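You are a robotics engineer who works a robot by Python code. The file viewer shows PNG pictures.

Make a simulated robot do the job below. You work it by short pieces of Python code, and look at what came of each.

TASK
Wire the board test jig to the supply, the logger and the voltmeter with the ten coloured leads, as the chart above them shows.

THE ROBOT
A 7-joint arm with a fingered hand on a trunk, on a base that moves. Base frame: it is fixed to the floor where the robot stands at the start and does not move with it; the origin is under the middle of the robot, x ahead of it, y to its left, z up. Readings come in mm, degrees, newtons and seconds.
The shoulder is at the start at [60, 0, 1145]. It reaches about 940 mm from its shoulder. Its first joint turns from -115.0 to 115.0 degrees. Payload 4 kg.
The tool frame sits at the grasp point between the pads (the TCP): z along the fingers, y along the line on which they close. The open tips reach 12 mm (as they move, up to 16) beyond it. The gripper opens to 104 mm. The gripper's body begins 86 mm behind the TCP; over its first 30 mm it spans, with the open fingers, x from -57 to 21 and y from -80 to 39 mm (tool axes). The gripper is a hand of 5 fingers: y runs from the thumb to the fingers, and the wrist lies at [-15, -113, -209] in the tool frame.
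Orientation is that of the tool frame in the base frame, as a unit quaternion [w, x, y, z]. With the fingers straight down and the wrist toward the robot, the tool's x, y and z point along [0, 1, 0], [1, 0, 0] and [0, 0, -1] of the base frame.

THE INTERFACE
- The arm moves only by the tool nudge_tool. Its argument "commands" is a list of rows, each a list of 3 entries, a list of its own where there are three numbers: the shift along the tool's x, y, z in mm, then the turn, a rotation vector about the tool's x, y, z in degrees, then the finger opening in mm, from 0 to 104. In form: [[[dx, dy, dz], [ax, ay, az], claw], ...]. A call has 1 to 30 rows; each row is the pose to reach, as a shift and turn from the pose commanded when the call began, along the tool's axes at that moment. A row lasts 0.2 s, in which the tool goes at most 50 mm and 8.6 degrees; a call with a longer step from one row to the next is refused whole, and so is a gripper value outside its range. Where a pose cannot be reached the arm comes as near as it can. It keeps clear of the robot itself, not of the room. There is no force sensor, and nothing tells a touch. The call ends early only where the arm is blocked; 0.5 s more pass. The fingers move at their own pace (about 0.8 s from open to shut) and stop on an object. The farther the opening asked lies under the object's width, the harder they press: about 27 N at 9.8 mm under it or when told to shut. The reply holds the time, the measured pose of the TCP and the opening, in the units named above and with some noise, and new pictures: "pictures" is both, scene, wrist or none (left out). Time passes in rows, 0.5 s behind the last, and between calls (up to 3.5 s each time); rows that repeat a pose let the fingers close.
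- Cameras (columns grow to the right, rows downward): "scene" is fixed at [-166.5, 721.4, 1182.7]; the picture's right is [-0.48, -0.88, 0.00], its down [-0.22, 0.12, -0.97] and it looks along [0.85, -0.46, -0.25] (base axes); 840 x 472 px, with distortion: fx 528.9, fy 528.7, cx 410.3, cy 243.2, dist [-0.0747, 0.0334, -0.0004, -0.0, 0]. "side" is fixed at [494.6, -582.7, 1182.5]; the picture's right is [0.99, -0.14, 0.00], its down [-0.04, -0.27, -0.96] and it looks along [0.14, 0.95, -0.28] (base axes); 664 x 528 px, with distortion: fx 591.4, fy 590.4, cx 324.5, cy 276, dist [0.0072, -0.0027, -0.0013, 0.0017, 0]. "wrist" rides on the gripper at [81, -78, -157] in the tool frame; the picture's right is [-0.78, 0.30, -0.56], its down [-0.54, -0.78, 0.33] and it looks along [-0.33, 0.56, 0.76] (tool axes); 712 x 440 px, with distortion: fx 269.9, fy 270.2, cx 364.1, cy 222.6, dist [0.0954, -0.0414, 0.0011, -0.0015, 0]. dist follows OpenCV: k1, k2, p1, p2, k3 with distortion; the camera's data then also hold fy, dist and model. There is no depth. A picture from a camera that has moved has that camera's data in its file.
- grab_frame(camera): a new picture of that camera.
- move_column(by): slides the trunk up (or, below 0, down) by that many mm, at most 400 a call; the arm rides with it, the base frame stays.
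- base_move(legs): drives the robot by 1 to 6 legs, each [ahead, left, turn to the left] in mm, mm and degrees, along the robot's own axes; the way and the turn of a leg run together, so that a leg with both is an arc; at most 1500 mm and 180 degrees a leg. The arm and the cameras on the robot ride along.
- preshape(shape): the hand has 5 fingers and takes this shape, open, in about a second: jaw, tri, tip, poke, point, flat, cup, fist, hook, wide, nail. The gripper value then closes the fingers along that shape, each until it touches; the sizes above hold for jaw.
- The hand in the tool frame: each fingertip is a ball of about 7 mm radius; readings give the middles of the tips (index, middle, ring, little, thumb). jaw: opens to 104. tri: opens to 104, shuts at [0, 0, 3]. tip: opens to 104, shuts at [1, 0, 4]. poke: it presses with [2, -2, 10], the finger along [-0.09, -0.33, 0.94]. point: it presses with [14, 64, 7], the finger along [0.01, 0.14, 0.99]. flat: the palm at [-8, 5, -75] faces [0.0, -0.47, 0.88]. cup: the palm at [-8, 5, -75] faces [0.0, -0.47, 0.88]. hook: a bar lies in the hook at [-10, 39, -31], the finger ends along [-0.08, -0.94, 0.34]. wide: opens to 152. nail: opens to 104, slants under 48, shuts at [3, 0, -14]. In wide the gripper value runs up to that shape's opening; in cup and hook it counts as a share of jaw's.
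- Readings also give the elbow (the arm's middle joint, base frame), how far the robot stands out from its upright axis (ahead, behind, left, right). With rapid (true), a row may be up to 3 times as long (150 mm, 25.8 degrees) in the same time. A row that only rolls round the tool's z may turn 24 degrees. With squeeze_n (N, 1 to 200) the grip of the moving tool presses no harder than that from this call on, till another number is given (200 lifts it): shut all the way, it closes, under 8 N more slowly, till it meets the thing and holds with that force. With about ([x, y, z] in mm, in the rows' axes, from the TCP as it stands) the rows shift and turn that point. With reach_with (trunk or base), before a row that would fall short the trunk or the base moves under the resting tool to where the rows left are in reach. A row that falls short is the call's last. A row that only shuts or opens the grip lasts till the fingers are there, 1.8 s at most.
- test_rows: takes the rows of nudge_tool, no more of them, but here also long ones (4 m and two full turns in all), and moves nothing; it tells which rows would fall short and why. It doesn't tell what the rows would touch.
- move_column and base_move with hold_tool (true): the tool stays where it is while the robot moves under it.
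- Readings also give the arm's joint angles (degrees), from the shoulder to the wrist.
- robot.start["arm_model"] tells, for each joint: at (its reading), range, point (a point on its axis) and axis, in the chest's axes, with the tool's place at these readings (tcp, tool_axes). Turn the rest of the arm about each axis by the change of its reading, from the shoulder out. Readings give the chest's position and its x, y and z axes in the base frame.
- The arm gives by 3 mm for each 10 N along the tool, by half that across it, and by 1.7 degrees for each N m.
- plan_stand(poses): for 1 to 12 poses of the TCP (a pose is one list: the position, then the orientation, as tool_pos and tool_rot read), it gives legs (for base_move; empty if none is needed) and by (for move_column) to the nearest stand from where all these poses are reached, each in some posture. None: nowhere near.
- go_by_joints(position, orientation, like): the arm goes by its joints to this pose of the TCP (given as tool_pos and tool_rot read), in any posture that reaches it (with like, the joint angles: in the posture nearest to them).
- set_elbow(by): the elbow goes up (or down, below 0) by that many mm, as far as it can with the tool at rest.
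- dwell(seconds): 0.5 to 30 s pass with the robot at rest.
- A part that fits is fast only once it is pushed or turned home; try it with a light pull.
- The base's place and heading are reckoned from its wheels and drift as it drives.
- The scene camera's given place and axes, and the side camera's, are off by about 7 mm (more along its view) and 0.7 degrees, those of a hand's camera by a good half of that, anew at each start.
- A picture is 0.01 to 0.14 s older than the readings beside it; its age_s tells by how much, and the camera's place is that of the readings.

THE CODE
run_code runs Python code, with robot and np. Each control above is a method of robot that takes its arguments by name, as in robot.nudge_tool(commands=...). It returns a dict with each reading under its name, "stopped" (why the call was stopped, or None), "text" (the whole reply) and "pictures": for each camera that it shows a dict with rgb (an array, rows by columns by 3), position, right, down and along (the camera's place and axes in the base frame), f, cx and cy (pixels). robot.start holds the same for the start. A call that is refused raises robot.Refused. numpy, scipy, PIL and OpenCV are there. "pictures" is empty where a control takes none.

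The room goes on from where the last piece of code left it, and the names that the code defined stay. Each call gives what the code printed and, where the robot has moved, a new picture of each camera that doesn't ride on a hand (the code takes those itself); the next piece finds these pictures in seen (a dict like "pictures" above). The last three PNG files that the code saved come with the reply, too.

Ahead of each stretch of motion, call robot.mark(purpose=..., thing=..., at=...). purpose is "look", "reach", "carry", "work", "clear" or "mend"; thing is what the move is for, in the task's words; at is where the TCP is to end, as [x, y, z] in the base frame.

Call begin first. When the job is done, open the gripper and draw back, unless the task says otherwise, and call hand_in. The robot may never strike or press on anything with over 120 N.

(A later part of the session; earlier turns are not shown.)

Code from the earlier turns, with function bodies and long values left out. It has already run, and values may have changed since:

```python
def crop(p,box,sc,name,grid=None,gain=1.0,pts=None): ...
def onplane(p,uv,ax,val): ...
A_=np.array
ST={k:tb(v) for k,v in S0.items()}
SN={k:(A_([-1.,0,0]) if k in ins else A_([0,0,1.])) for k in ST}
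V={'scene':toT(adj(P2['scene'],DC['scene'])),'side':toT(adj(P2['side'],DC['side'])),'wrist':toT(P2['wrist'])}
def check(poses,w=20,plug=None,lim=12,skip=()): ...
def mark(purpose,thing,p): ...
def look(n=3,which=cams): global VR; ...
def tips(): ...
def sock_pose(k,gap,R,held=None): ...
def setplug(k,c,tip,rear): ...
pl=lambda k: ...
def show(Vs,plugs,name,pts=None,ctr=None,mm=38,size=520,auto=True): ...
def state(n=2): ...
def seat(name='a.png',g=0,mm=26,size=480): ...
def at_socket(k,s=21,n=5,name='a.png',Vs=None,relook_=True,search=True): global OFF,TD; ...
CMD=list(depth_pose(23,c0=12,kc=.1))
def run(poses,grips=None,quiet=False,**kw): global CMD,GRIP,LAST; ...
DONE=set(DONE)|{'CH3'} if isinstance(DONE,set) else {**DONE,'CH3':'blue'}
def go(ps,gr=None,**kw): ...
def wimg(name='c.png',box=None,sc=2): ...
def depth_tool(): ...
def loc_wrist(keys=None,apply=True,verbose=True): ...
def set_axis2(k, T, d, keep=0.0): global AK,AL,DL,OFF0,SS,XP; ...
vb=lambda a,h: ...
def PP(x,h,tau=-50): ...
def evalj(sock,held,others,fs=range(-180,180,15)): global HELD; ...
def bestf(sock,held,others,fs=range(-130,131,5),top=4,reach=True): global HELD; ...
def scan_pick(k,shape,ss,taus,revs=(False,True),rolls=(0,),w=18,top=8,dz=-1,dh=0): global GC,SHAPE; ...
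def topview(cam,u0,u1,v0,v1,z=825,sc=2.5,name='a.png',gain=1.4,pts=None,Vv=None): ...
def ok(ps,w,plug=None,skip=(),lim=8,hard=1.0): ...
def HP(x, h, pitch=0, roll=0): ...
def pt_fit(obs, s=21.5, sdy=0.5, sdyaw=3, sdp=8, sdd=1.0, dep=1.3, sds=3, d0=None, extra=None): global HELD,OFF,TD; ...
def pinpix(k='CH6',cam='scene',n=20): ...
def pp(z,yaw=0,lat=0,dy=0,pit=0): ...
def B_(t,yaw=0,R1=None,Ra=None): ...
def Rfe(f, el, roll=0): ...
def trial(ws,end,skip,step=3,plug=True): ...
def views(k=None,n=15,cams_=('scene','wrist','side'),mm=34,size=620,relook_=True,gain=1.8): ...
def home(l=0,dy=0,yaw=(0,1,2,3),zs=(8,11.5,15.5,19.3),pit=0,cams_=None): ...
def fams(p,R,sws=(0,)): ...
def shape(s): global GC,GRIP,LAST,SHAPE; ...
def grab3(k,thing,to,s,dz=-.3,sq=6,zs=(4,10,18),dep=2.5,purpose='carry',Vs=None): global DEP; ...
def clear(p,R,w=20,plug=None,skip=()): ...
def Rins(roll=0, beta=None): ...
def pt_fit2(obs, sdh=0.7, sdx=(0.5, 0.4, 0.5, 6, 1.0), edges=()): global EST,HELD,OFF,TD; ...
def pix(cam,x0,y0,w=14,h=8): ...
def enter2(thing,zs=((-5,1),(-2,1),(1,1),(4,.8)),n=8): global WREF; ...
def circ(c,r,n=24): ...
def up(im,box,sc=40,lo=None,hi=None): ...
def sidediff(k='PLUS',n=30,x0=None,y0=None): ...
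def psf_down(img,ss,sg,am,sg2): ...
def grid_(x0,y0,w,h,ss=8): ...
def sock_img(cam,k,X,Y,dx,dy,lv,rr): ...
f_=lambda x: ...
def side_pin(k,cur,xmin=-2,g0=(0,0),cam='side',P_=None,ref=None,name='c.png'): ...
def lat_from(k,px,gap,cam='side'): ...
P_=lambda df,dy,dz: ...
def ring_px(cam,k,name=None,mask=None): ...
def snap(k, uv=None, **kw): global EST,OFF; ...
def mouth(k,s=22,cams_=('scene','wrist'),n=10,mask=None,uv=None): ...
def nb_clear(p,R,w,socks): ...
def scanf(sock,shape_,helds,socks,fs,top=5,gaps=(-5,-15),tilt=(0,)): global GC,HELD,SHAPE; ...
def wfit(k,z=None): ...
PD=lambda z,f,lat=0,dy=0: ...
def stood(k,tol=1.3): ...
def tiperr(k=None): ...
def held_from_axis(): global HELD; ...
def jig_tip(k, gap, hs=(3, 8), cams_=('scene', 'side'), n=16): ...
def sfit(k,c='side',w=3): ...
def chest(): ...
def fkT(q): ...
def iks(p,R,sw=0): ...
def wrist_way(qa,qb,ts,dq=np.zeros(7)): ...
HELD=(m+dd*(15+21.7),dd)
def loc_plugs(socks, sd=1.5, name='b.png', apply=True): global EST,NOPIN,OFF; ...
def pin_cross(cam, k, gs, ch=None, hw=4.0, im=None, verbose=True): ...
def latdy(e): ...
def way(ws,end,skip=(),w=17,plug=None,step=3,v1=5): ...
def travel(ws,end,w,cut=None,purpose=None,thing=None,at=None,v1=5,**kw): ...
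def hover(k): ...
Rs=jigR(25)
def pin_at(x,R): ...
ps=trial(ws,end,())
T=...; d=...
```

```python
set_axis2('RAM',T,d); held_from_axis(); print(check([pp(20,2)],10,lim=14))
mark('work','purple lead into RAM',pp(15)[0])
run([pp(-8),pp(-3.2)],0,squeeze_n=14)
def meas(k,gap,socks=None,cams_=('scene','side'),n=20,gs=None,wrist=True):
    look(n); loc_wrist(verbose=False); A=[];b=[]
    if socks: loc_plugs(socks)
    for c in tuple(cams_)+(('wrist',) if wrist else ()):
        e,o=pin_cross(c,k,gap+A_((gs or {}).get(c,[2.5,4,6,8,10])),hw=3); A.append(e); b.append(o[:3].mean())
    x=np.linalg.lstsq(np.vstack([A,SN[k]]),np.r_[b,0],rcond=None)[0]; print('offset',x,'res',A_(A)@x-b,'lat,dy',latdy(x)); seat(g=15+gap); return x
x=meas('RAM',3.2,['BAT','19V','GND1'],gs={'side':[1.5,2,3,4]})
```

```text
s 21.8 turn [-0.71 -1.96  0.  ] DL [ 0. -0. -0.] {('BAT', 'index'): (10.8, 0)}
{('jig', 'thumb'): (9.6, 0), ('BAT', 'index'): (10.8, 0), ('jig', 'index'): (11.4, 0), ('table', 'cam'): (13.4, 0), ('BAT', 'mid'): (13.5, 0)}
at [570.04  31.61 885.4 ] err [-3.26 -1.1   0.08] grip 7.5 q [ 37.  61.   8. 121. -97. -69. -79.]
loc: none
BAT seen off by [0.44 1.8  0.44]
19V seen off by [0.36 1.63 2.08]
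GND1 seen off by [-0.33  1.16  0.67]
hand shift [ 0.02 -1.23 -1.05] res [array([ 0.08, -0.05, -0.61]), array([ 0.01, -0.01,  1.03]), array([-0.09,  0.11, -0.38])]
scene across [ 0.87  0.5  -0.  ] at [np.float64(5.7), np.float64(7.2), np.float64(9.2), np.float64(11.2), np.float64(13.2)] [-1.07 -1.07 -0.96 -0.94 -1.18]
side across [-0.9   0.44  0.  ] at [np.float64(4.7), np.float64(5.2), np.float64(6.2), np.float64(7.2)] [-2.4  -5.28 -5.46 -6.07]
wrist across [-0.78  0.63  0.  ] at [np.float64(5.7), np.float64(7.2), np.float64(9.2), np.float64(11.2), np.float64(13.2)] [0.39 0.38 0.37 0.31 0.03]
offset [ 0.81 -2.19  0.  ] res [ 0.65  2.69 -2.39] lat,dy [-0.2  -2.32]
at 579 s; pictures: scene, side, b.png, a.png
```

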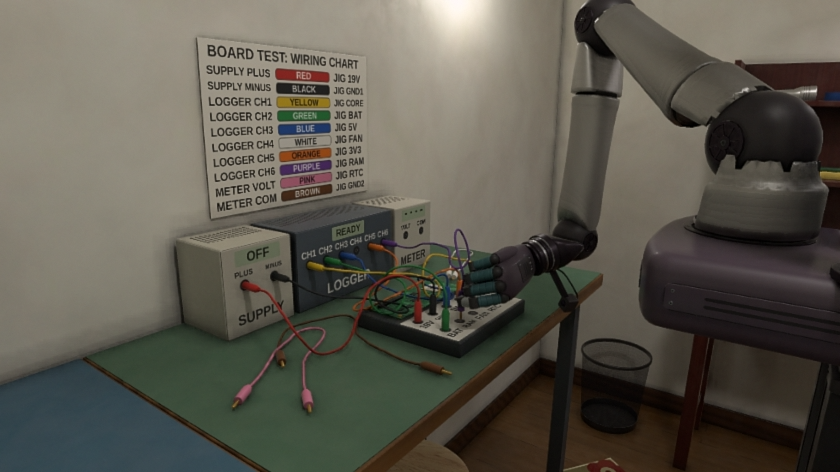

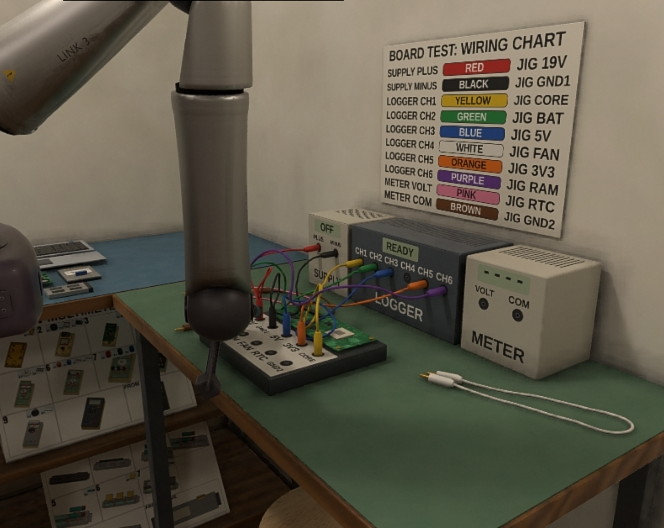

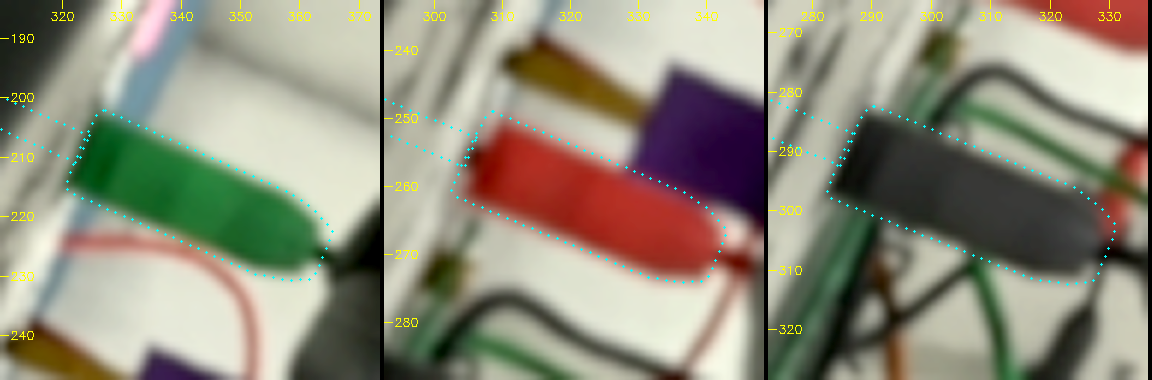

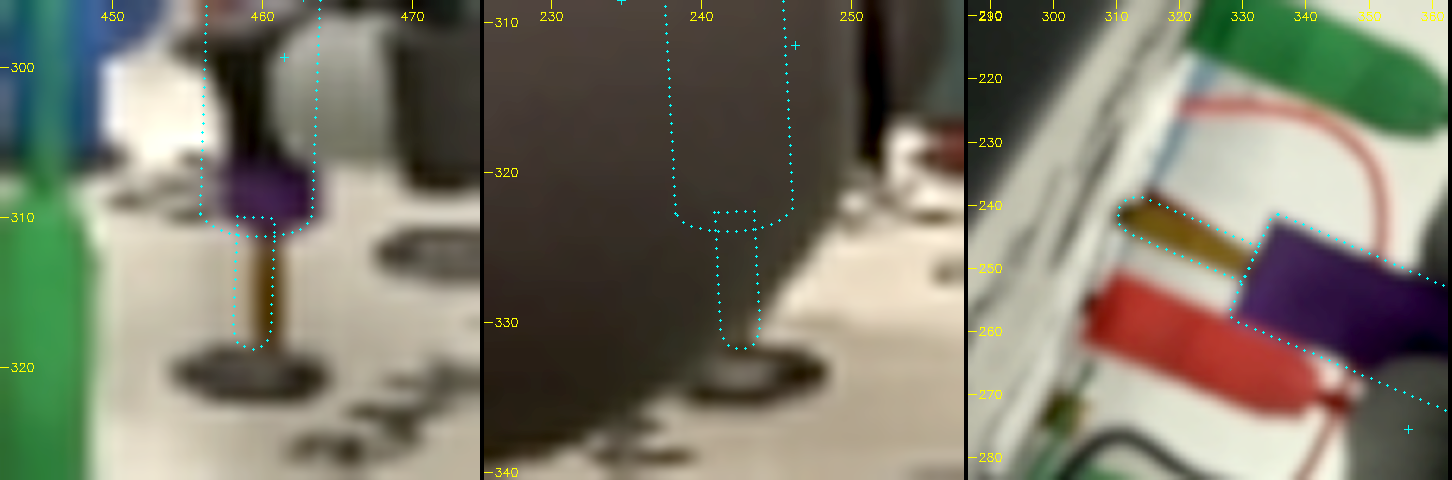

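```python
L,DY=-latdy(A_([-.85,-.6,0])); print(L,DY)
run([pp(-1.9,0,L,DY)],0)
x=meas('RAM',2.0,['BAT','19V','GND1'],cams_=('scene',),gs={'wrist':[7,9,11,12],'scene':[3.5,5,7,9]})
pin_cross('wrist','RAM',[19,21],hw=7,ch=lambda im:-im[...,1]*1.)
```

```text
1.0243369722571058 0.18408489003278145
at [572.26  32.53 884.1 ] err [-1.88 -0.78  0.08] grip 7.5 q [ 37.  62.   8. 120. -97. -69. -79.]
loc: none
BAT seen off by [0.79 1.53 0.57]
19V seen off by [0.69 1.35 2.19]
GND1 seen off by [-0.01  0.86  0.8 ]
hand shift [-0.32 -0.96 -1.17] res [array([ 0.09, -0.05, -0.61]), array([ 0.  , -0.01,  1.02]), array([-0.08,  0.1 , -0.36])]
scene across [ 0.87  0.5  -0.  ] at [np.float64(5.5), np.float64(7.0), np.float64(9.0), np.float64(11.0)] [0.02 0.13 0.23 0.23]
wrist across [-0.78  0.63  0.  ] at [np.float64(9.0), np.float64(11.0), np.float64(13.0), np.float64(14.0)] [ 0.21  0.24 -0.03 -0.16]
offset [0.01 0.23 0.  ] res [0. 0.] lat,dy [0.11 0.21]
wrist across [-0.78  0.63  0.  ] at [19, 21] [1.35 1.24]
at 579 s; pictures: scene, side, b.png, a.png
```

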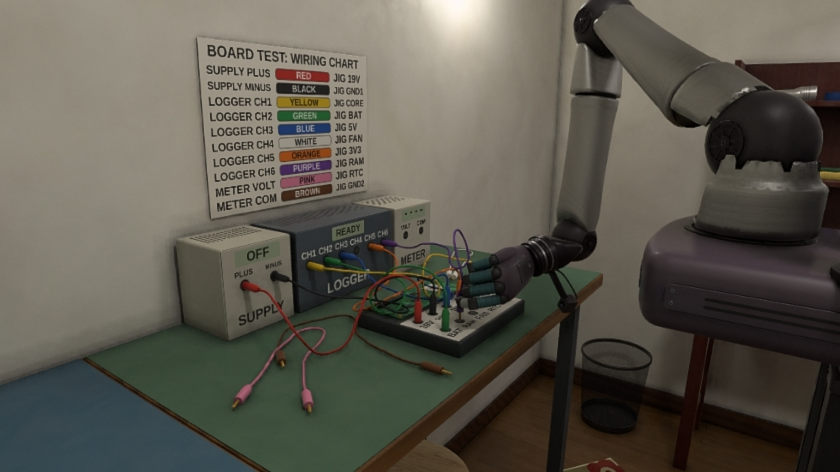

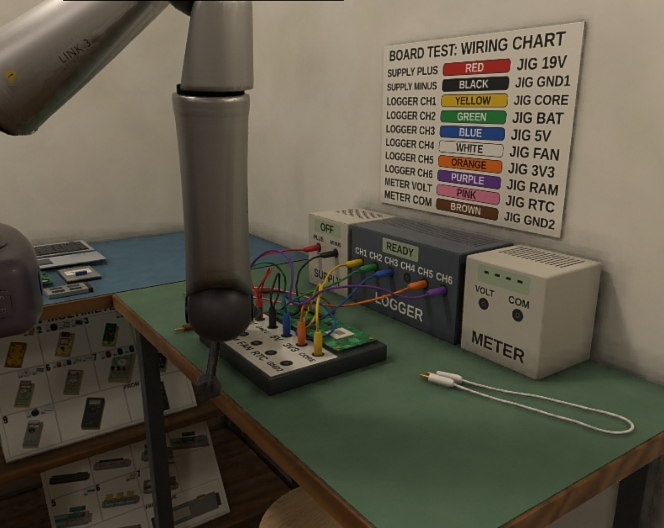

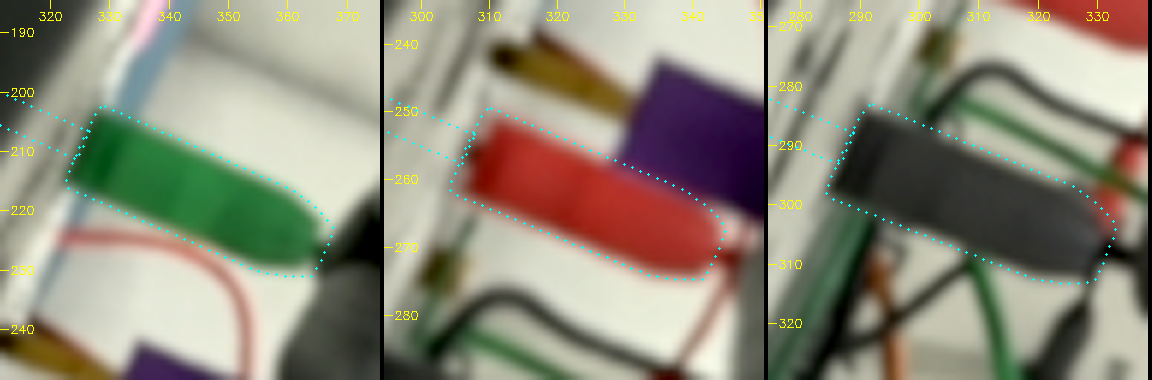

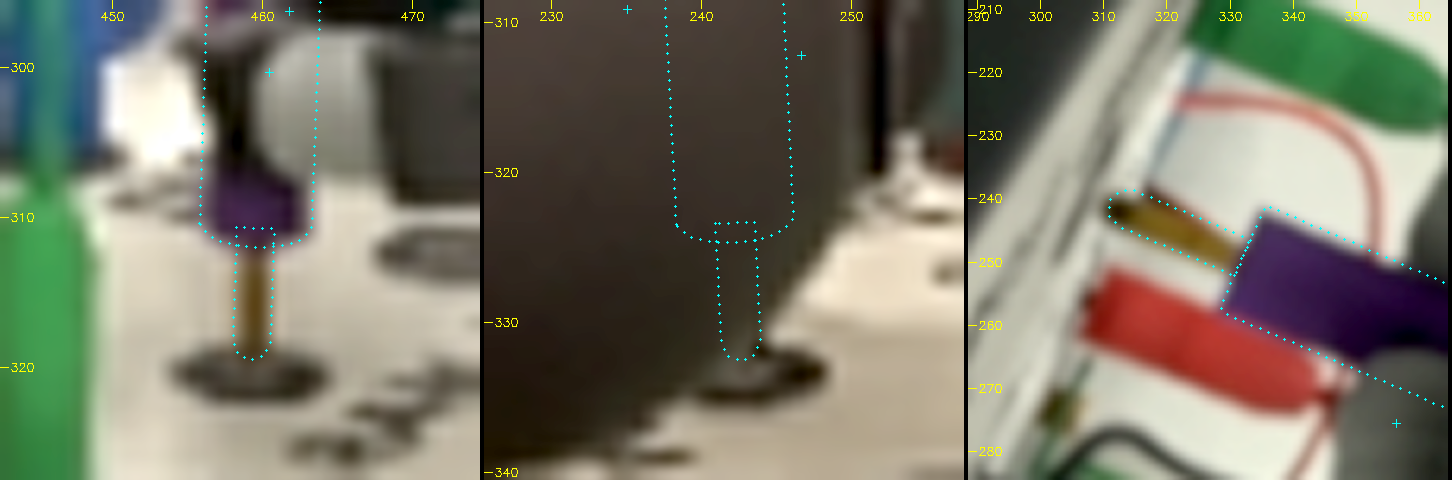

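```python
run([pp(1.2,0,L,DY),pp(4,0,L,DY),pp(6.5,0,L,DY)],0); state(10); seat(g=15-6)
```

```text
at [574.05  32.77 876.7 ] err [-0.1  -0.54  1.08] grip 7.4 q [ 37.  63.   8. 120. -97. -69. -80.]
loc: none
  give 1.7 (lat 1.6, y -0.9) tips over panel [32.49 32.11] past axis [ 0.29 -1.6 ] y [ 11.09 -11.91]
at 581 s; pictures: scene, side, a.png
```

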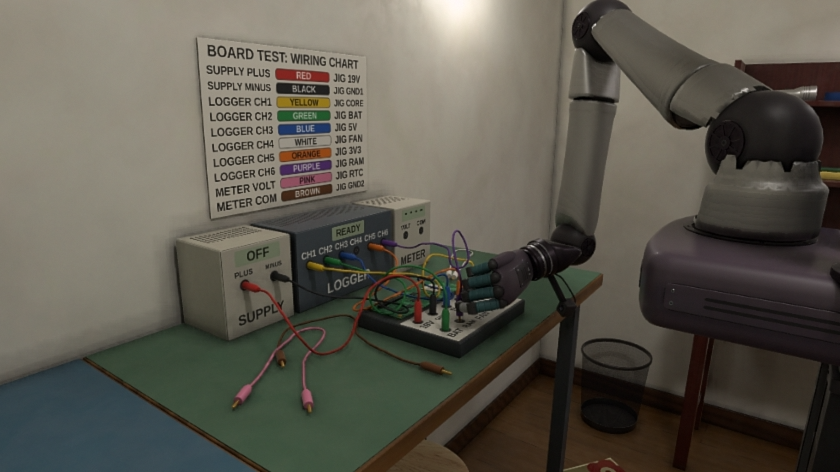

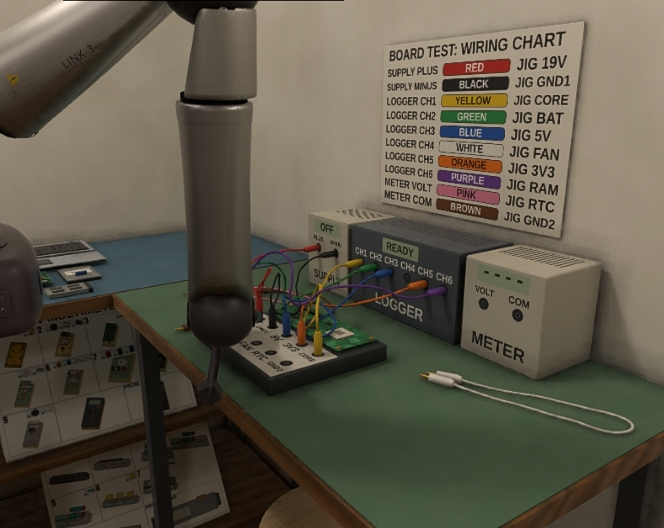

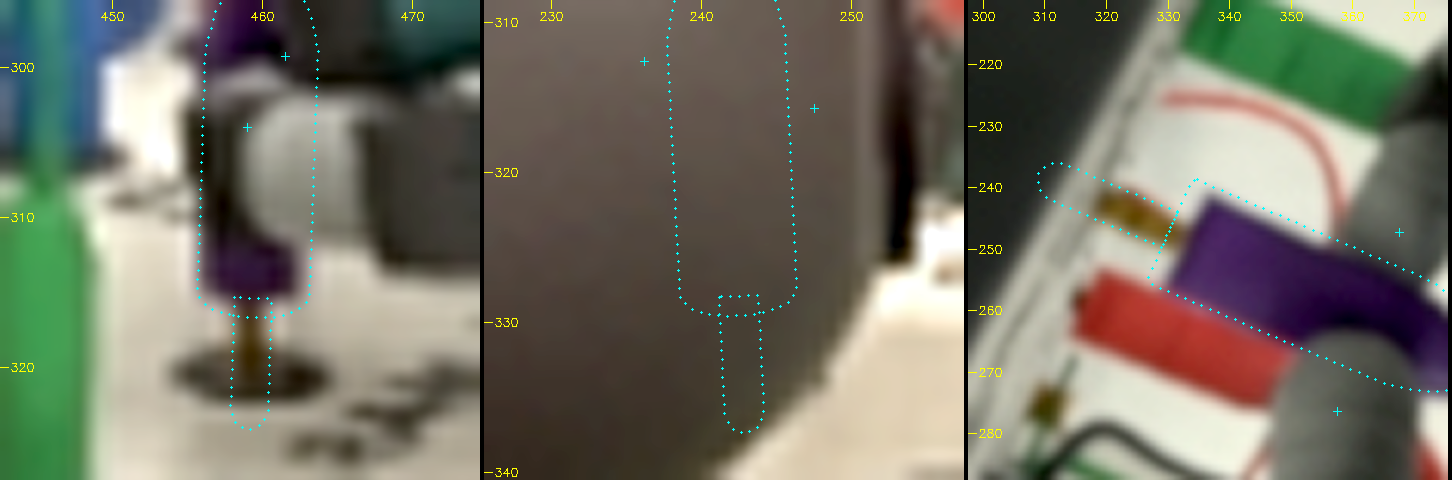

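```python
print(AK, L, DY, CMD[0]-pp(6.5,0,L,DY)[0])
L-=.9; DY+=.2
home(L,DY,yaw=(0,.7,1.4,2),zs=(9.5,13,17,21))
```

```text
RAM 1.0243369722571058 0.18408489003278145 [0. 0. 0.]
at [573.12  31.77 866.  ] err [-0.1  -1.39  4.88] grip 6.5 q [ 37.  66.   7. 118. -98. -70. -80.]
loc: none
  give 5.4 (lat 1.3, y -0.7) tips over panel [21.04 22.36] past axis [-0.68 -1.66] y [10.43 -9.83]
at 582 s; pictures: scene, side, a.png
```

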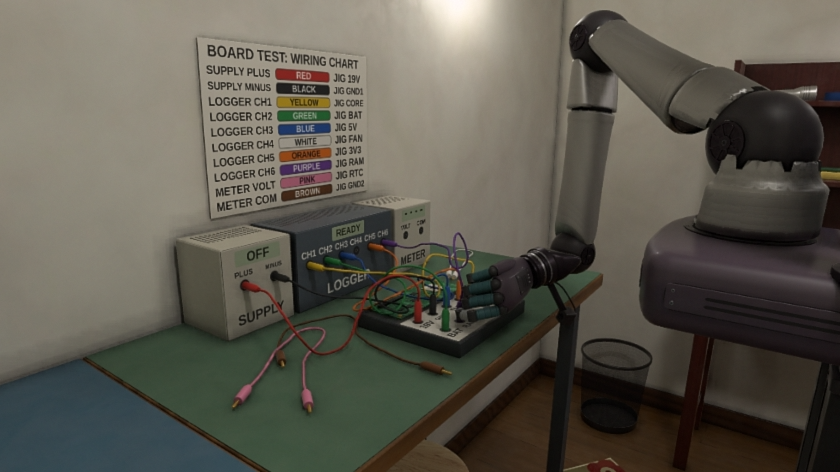

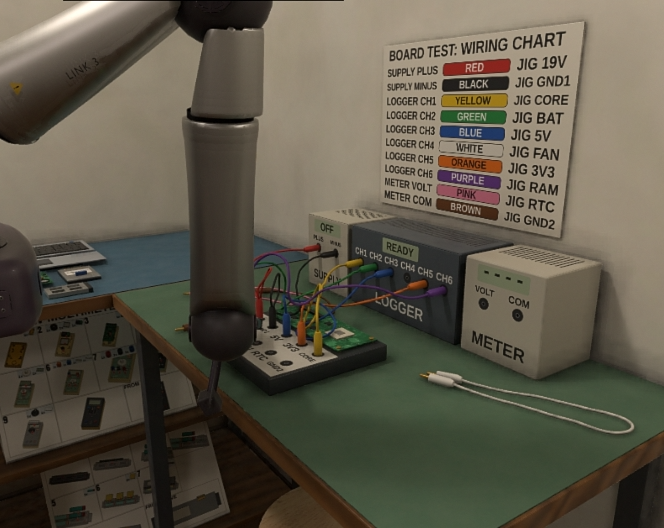

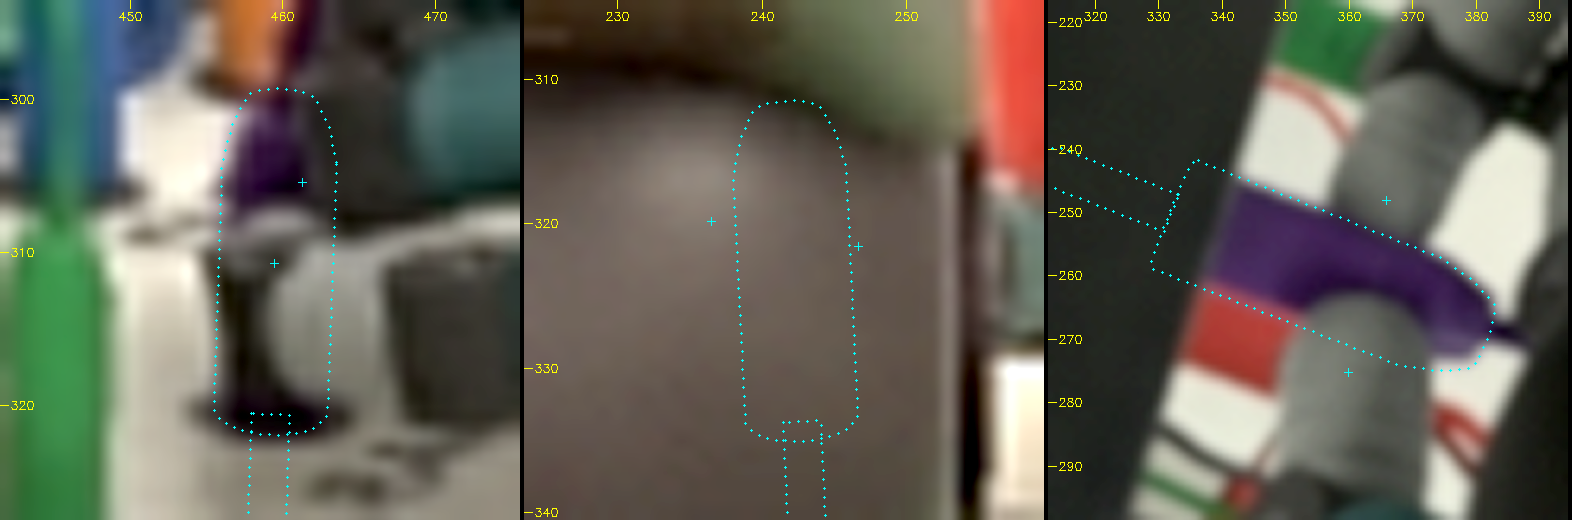

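```python
run([pp(17,1,L,DY),pp(13.8,.6,L,DY)],0); state(8); seat()
```

```text
at [573.61  32.54 867.6 ] err [ 0.37 -0.58 -0.72] grip 6.3 q [ 38.  65.   8. 119. -98. -68. -80.]
loc: none
  give 0.0 (lat 1.3, y -1.2) tips over panel [23.33 22.28] past axis [ 0.12 -2.03] y [  9.35 -10.65]
at 583 s; pictures: scene, side, a.png
```

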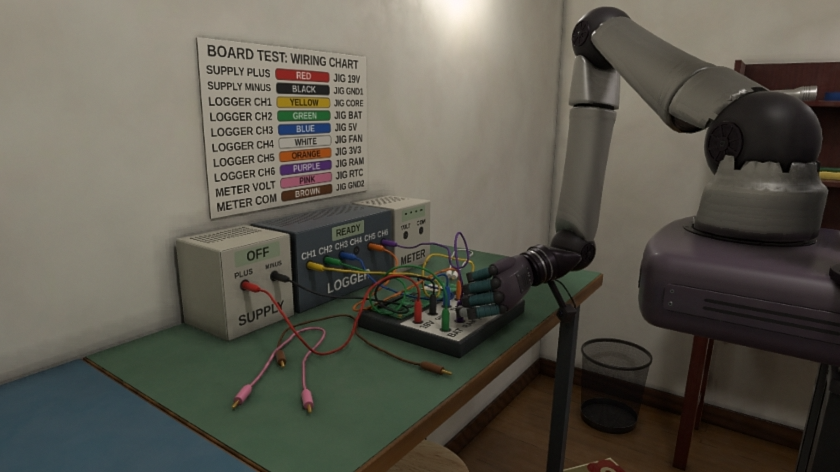

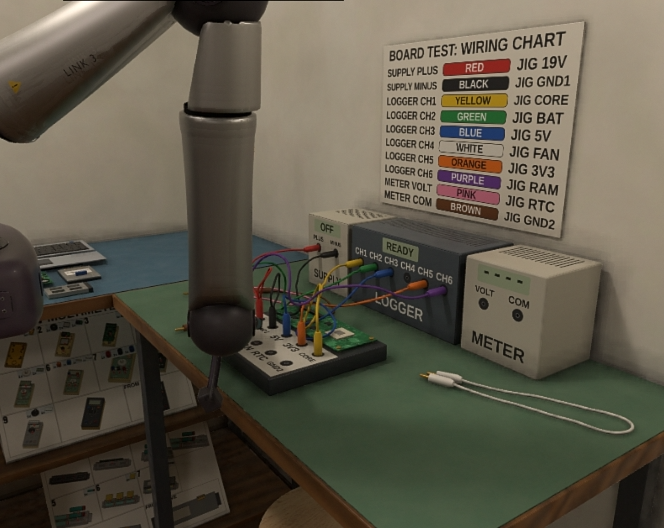

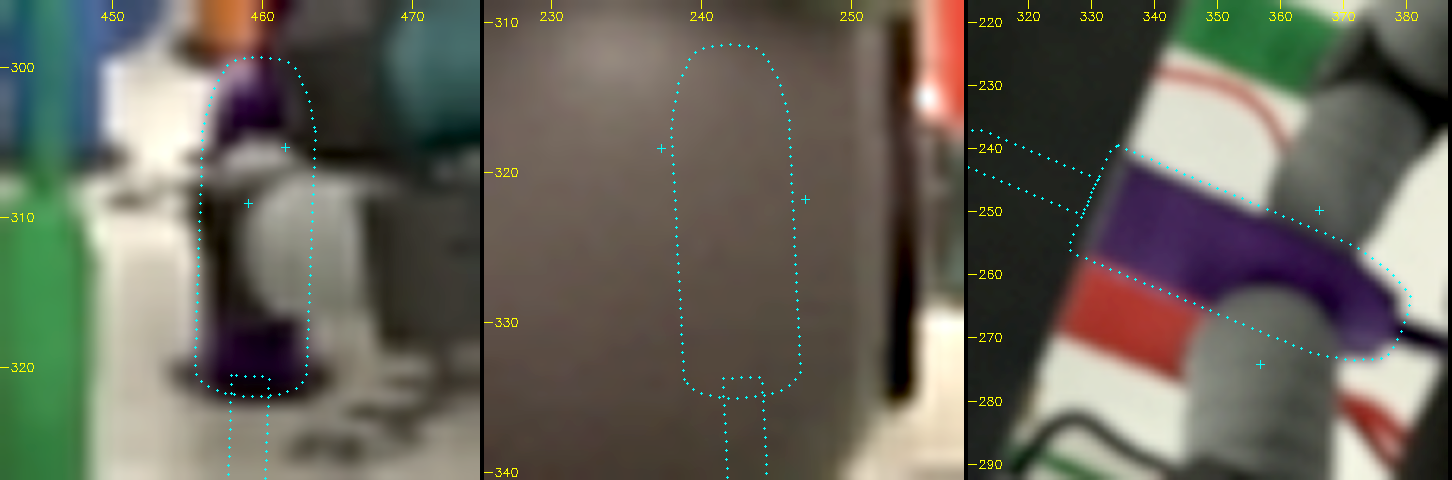

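```python
run([pp(12.1,.4,L,DY)],0); state(8); seat()
look(20,('scene','side','wrist'))
crop(np.clip(V['side']['rgb'],0,255).astype('uint8'),(405,355,495,405),14,'b.png',grid=5,gain=1.1)
```

```text
at [573.2  32.4 870.2] err [-0.04 -0.72  0.18] grip 6.1 q [ 38.  64.   8. 119. -98. -68. -80.]
loc: none
  give 0.1 (lat 1.9, y -1.3) tips over panel [23.33 23.16] past axis [-0.05 -1.98] y [  9.88 -10.73]
at 584 s; pictures: scene, side, a.png, b.png
```

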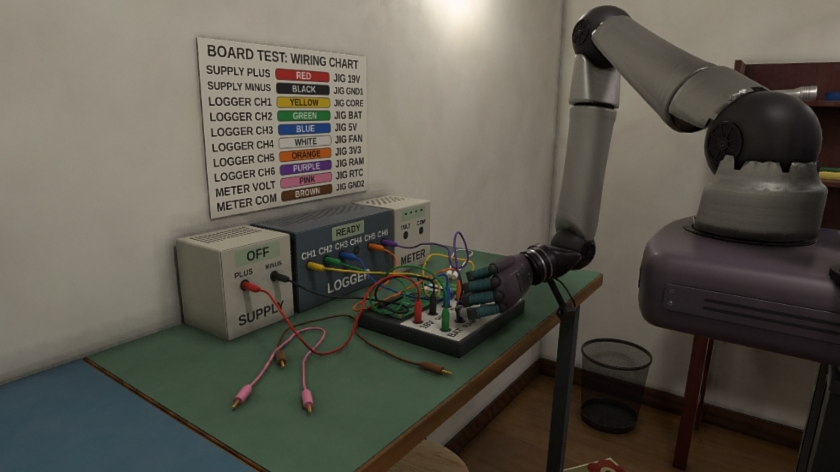

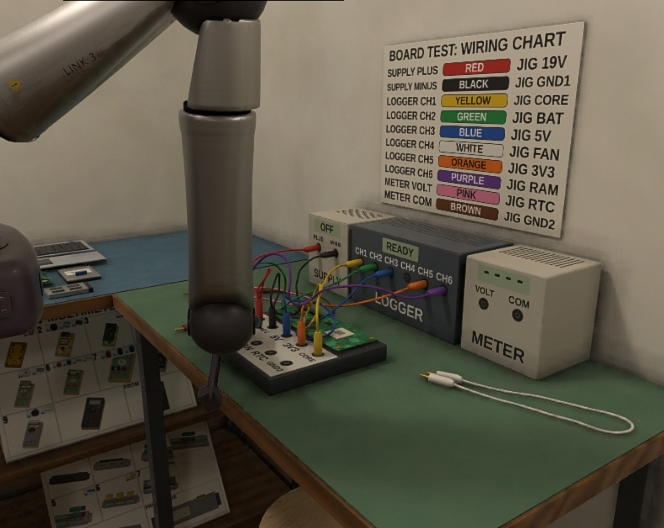

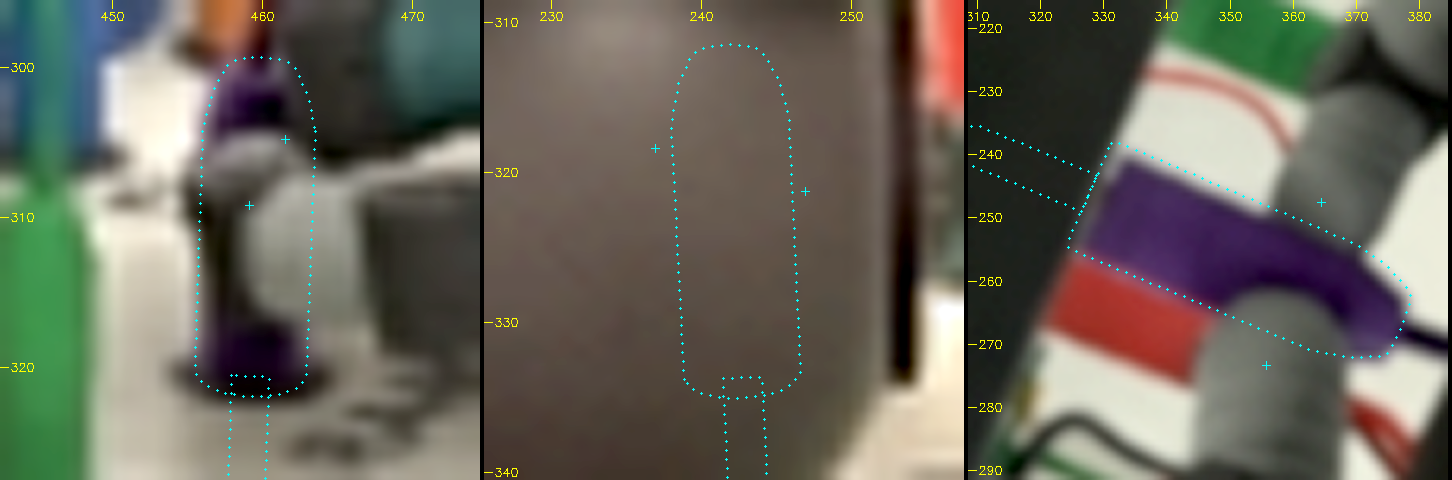

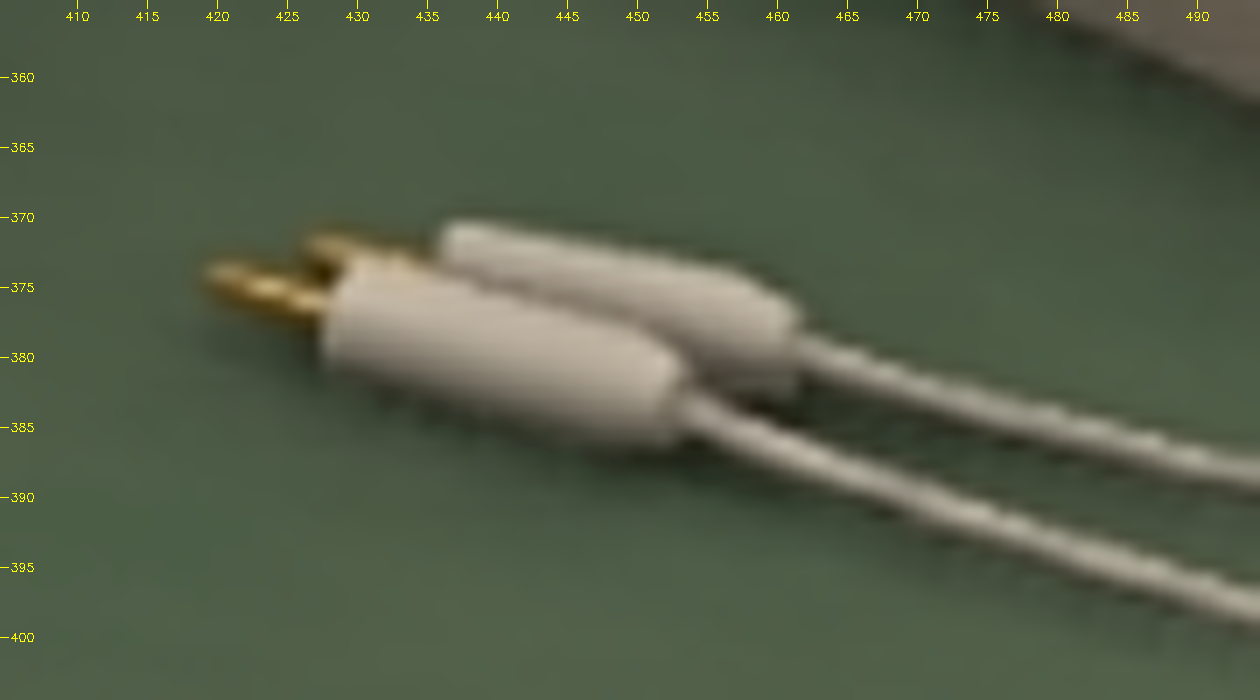

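```python
DONE['RAM']='purple'
setplug('white2','side',(419,373.8),(453.5,383.5)); setplug('white1','side',(426,371.3),(462,378.7))
print(pl('white2'),pl('white1'))
for nm,pts in (('near',[(453.5,383.5),(470,390),(495,398)]),('far',[(462,378.7),(475,383.5),(495,388)])): print(nm,onplane(V['side'],pts,2,824).round(1).tolist())
topview('side',600,900,-470,-130,z=825,sc=3.2,name='a.png',gain=1.3)
scanf('CH4','nail',[(20,22),(28,23),(10,23),(-20,23,True),(-35,23,True)],['CH3','CH5'],range(-40,41,4),top=2)
scanf('CH4','tip',[(20,22),(30,22)],['CH3','CH5'],range(-40,41,4),top=2)
scanf('FAN','nail',[(20,22)],['RAM','GND1','5V','3V3'],range(-10,61,5),top=3)
```

```text
white2 [ 712.84 -204.03  826.61] len 50.8 head 109.6
white1 [ 726.22 -203.69  826.61] len 50.5 head 117.8
(array([ 712.84, -204.03,  826.61]), array([-0.34,  0.94,  0.  ])) (array([ 726.22, -203.69,  826.61]), array([-0.47,  0.88,  0.  ]))
near [[733.7, -248.0, 824.0], [737.5, -273.4, 824.0], [746.8, -306.6, 824.0]]
far [[753.7, -244.6, 824.0], [757.1, -264.5, 824.0], [768.6, -288.5, 824.0]]
nail (20, 22) f 4 score -2.4 margin 40 [  0.  59.  12.  76. 116. -51. -33.] [('CH5', (-2.4, 'index')), ('CH3', (-2.3, 'thumb')), ('CH5cord', (-0.8, 'mid')), ('CH3cord', (1.9, 'thumb'))]
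nail (20, 22) f 0 score -4.3 margin 40 [ -8.  59.  -0.  75. 123. -49. -34.] [('CH3', (-4.3, 'thumb')), ('CH5', (-0.2, 'index')), ('CH3cord', (-0.1, 'thumb')), ('CH5cord', (1.4, 'mid'))]
nail (28, 23) f -40 score -0.9 margin 40 [-23.  75. -10.  70.  99. -74. -16.] [('CH3cord', (-2.3, 'thumb')), ('CH3', (-0.9, 'thumb')), ('instr', (9.5, 'cam')), ('red', (16.0, 'wrist'))]
nail (28, 23) f 4 score -2.4 margin 40 [ -7.  57.  -0.  82. 114. -41. -20.] [('CH3', (-2.4, 'thumb')), ('CH5', (-2.3, 'index')), ('CH5cord', (-1.7, 'mid')), ('CH3cord', (0.9, 'thumb'))]
nail (10, 23) f 4 score -2.0 margin 40 [ -7.  61.   0.  68. -43.  55. 126.] [('CH5', (-2.0, 'index')), ('CH3', (-1.8, 'thumb')), ('CH5cord', (1.1, 'mid')), ('CH3cord', (2.5, 'thumb'))]
nail (10, 23) f 0 score -3.9 margin 40 [ -8.  62.  -0.  67. -47.  58. 129.] [('CH3', (-3.9, 'thumb')), ('CH5', (0.2, 'index')), ('CH3cord', (0.4, 'thumb')), ('CH5cord', (3.5, 'mid'))]
nail (-20, 23, True) f -4 score -8.5 margin 40 [   7.   63.  -11.   64. -122.  -59.   37.] [('instr', (-8.5, 'lit')), ('CH3', (-2.0, 'index')), ('CH5', (-1.6, 'thumb')), ('CH3cord', (2.2, 'index'))]
nail (-20, 23, True) f 0 score -8.5 margin 40 [   9.   64.  -11.   63. -119.  -62.   36.] [('instr', (-8.5, 'lit')), ('CH5', (-3.7, 'thumb')), ('CH3', (0.2, 'index')), ('CH5cord', (0.5, 'thumb'))]
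nail (-35, 23, True) f -8 score -6.1 margin 40 [  13.   57.   -0.   77. -116.  -41.   14.] [('instr', (-6.1, 'lit')), ('CH3', (-4.3, 'index')), ('CH3cord', (-1.2, 'index')), ('CH5', (-0.1, 'thumb'))]
nail (-35, 23, True) f -4 score -6.1 margin 40 [  14.   59.   -0.   76. -113.  -45.   13.] [('instr', (-6.1, 'lit')), ('CH3', (-2.2, 'index')), ('CH5', (-2.2, 'thumb')), ('CH3cord', (1.4, 'index'))]
tip (20, 22) f -4 score 15.1 margin 40 [-10.  58.   0.  76. 120. -53. -33.] [('CH3', (15.1, 'thumb')), ('instr', (15.2, 'index')), ('CH5', (16.1, 'index')), ('CH3cord', (19.5, 'thumb'))]
tip (20, 22) f 0 score 14.7 margin 40 [ -8.  57.  -0.  77. 124. -50. -36.] [('CH5', (14.7, 'index')), ('instr', (15.2, 'index')), ('CH3', (15.9, 'thumb')), ('CH5cord', (17.2, 'mid'))]
tip (30, 22) f -4 score 15.0 margin 40 [-10.  56.  -0.  84. 106. -47. -14.] [('CH3', (15.0, 'thumb')), ('instr', (15.2, 'index')), ('CH5', (15.9, 'index')), ('CH5cord', (16.4, 'mid'))]
tip (30, 22) f 0 score 14.4 margin 40 [ -9.  55.  -0.  84. 109. -44. -15.] [('CH5cord', (13.6, 'mid')), ('CH5', (14.4, 'index')), ('instr', (15.2, 'index')), ('CH3', (15.8, 'thumb'))]
nail (20, 22) f 25 score 11.3 margin 37 [ 36.  64.  -0. 115.  80.  74. 104.] [('RAM', (11.3, 'index')), ('jig', (14.9, 'index')), ('RAMcord', (15.7, 'index')), ('table', (19.7, 'cam'))]
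nail (20, 22) f 30 score 10.9 margin 40 [ 36.  64.   0. 112.  75.  75. 107.] [('table', (10.9, 'cam')), ('RAM', (13.5, 'index')), ('jig', (14.9, 'index')), ('RAMcord', (18.0, 'index'))]
nail (20, 22) f 20 score 9.1 margin 34 [ 36.  63.  -0. 118.  86.  74. 101.] [('RAM', (9.1, 'index')), ('RAMcord', (13.6, 'index')), ('jig', (14.9, 'index')), ('3V3', (32.4, 'thumb'))]
at 584 s; pictures: a.png
```

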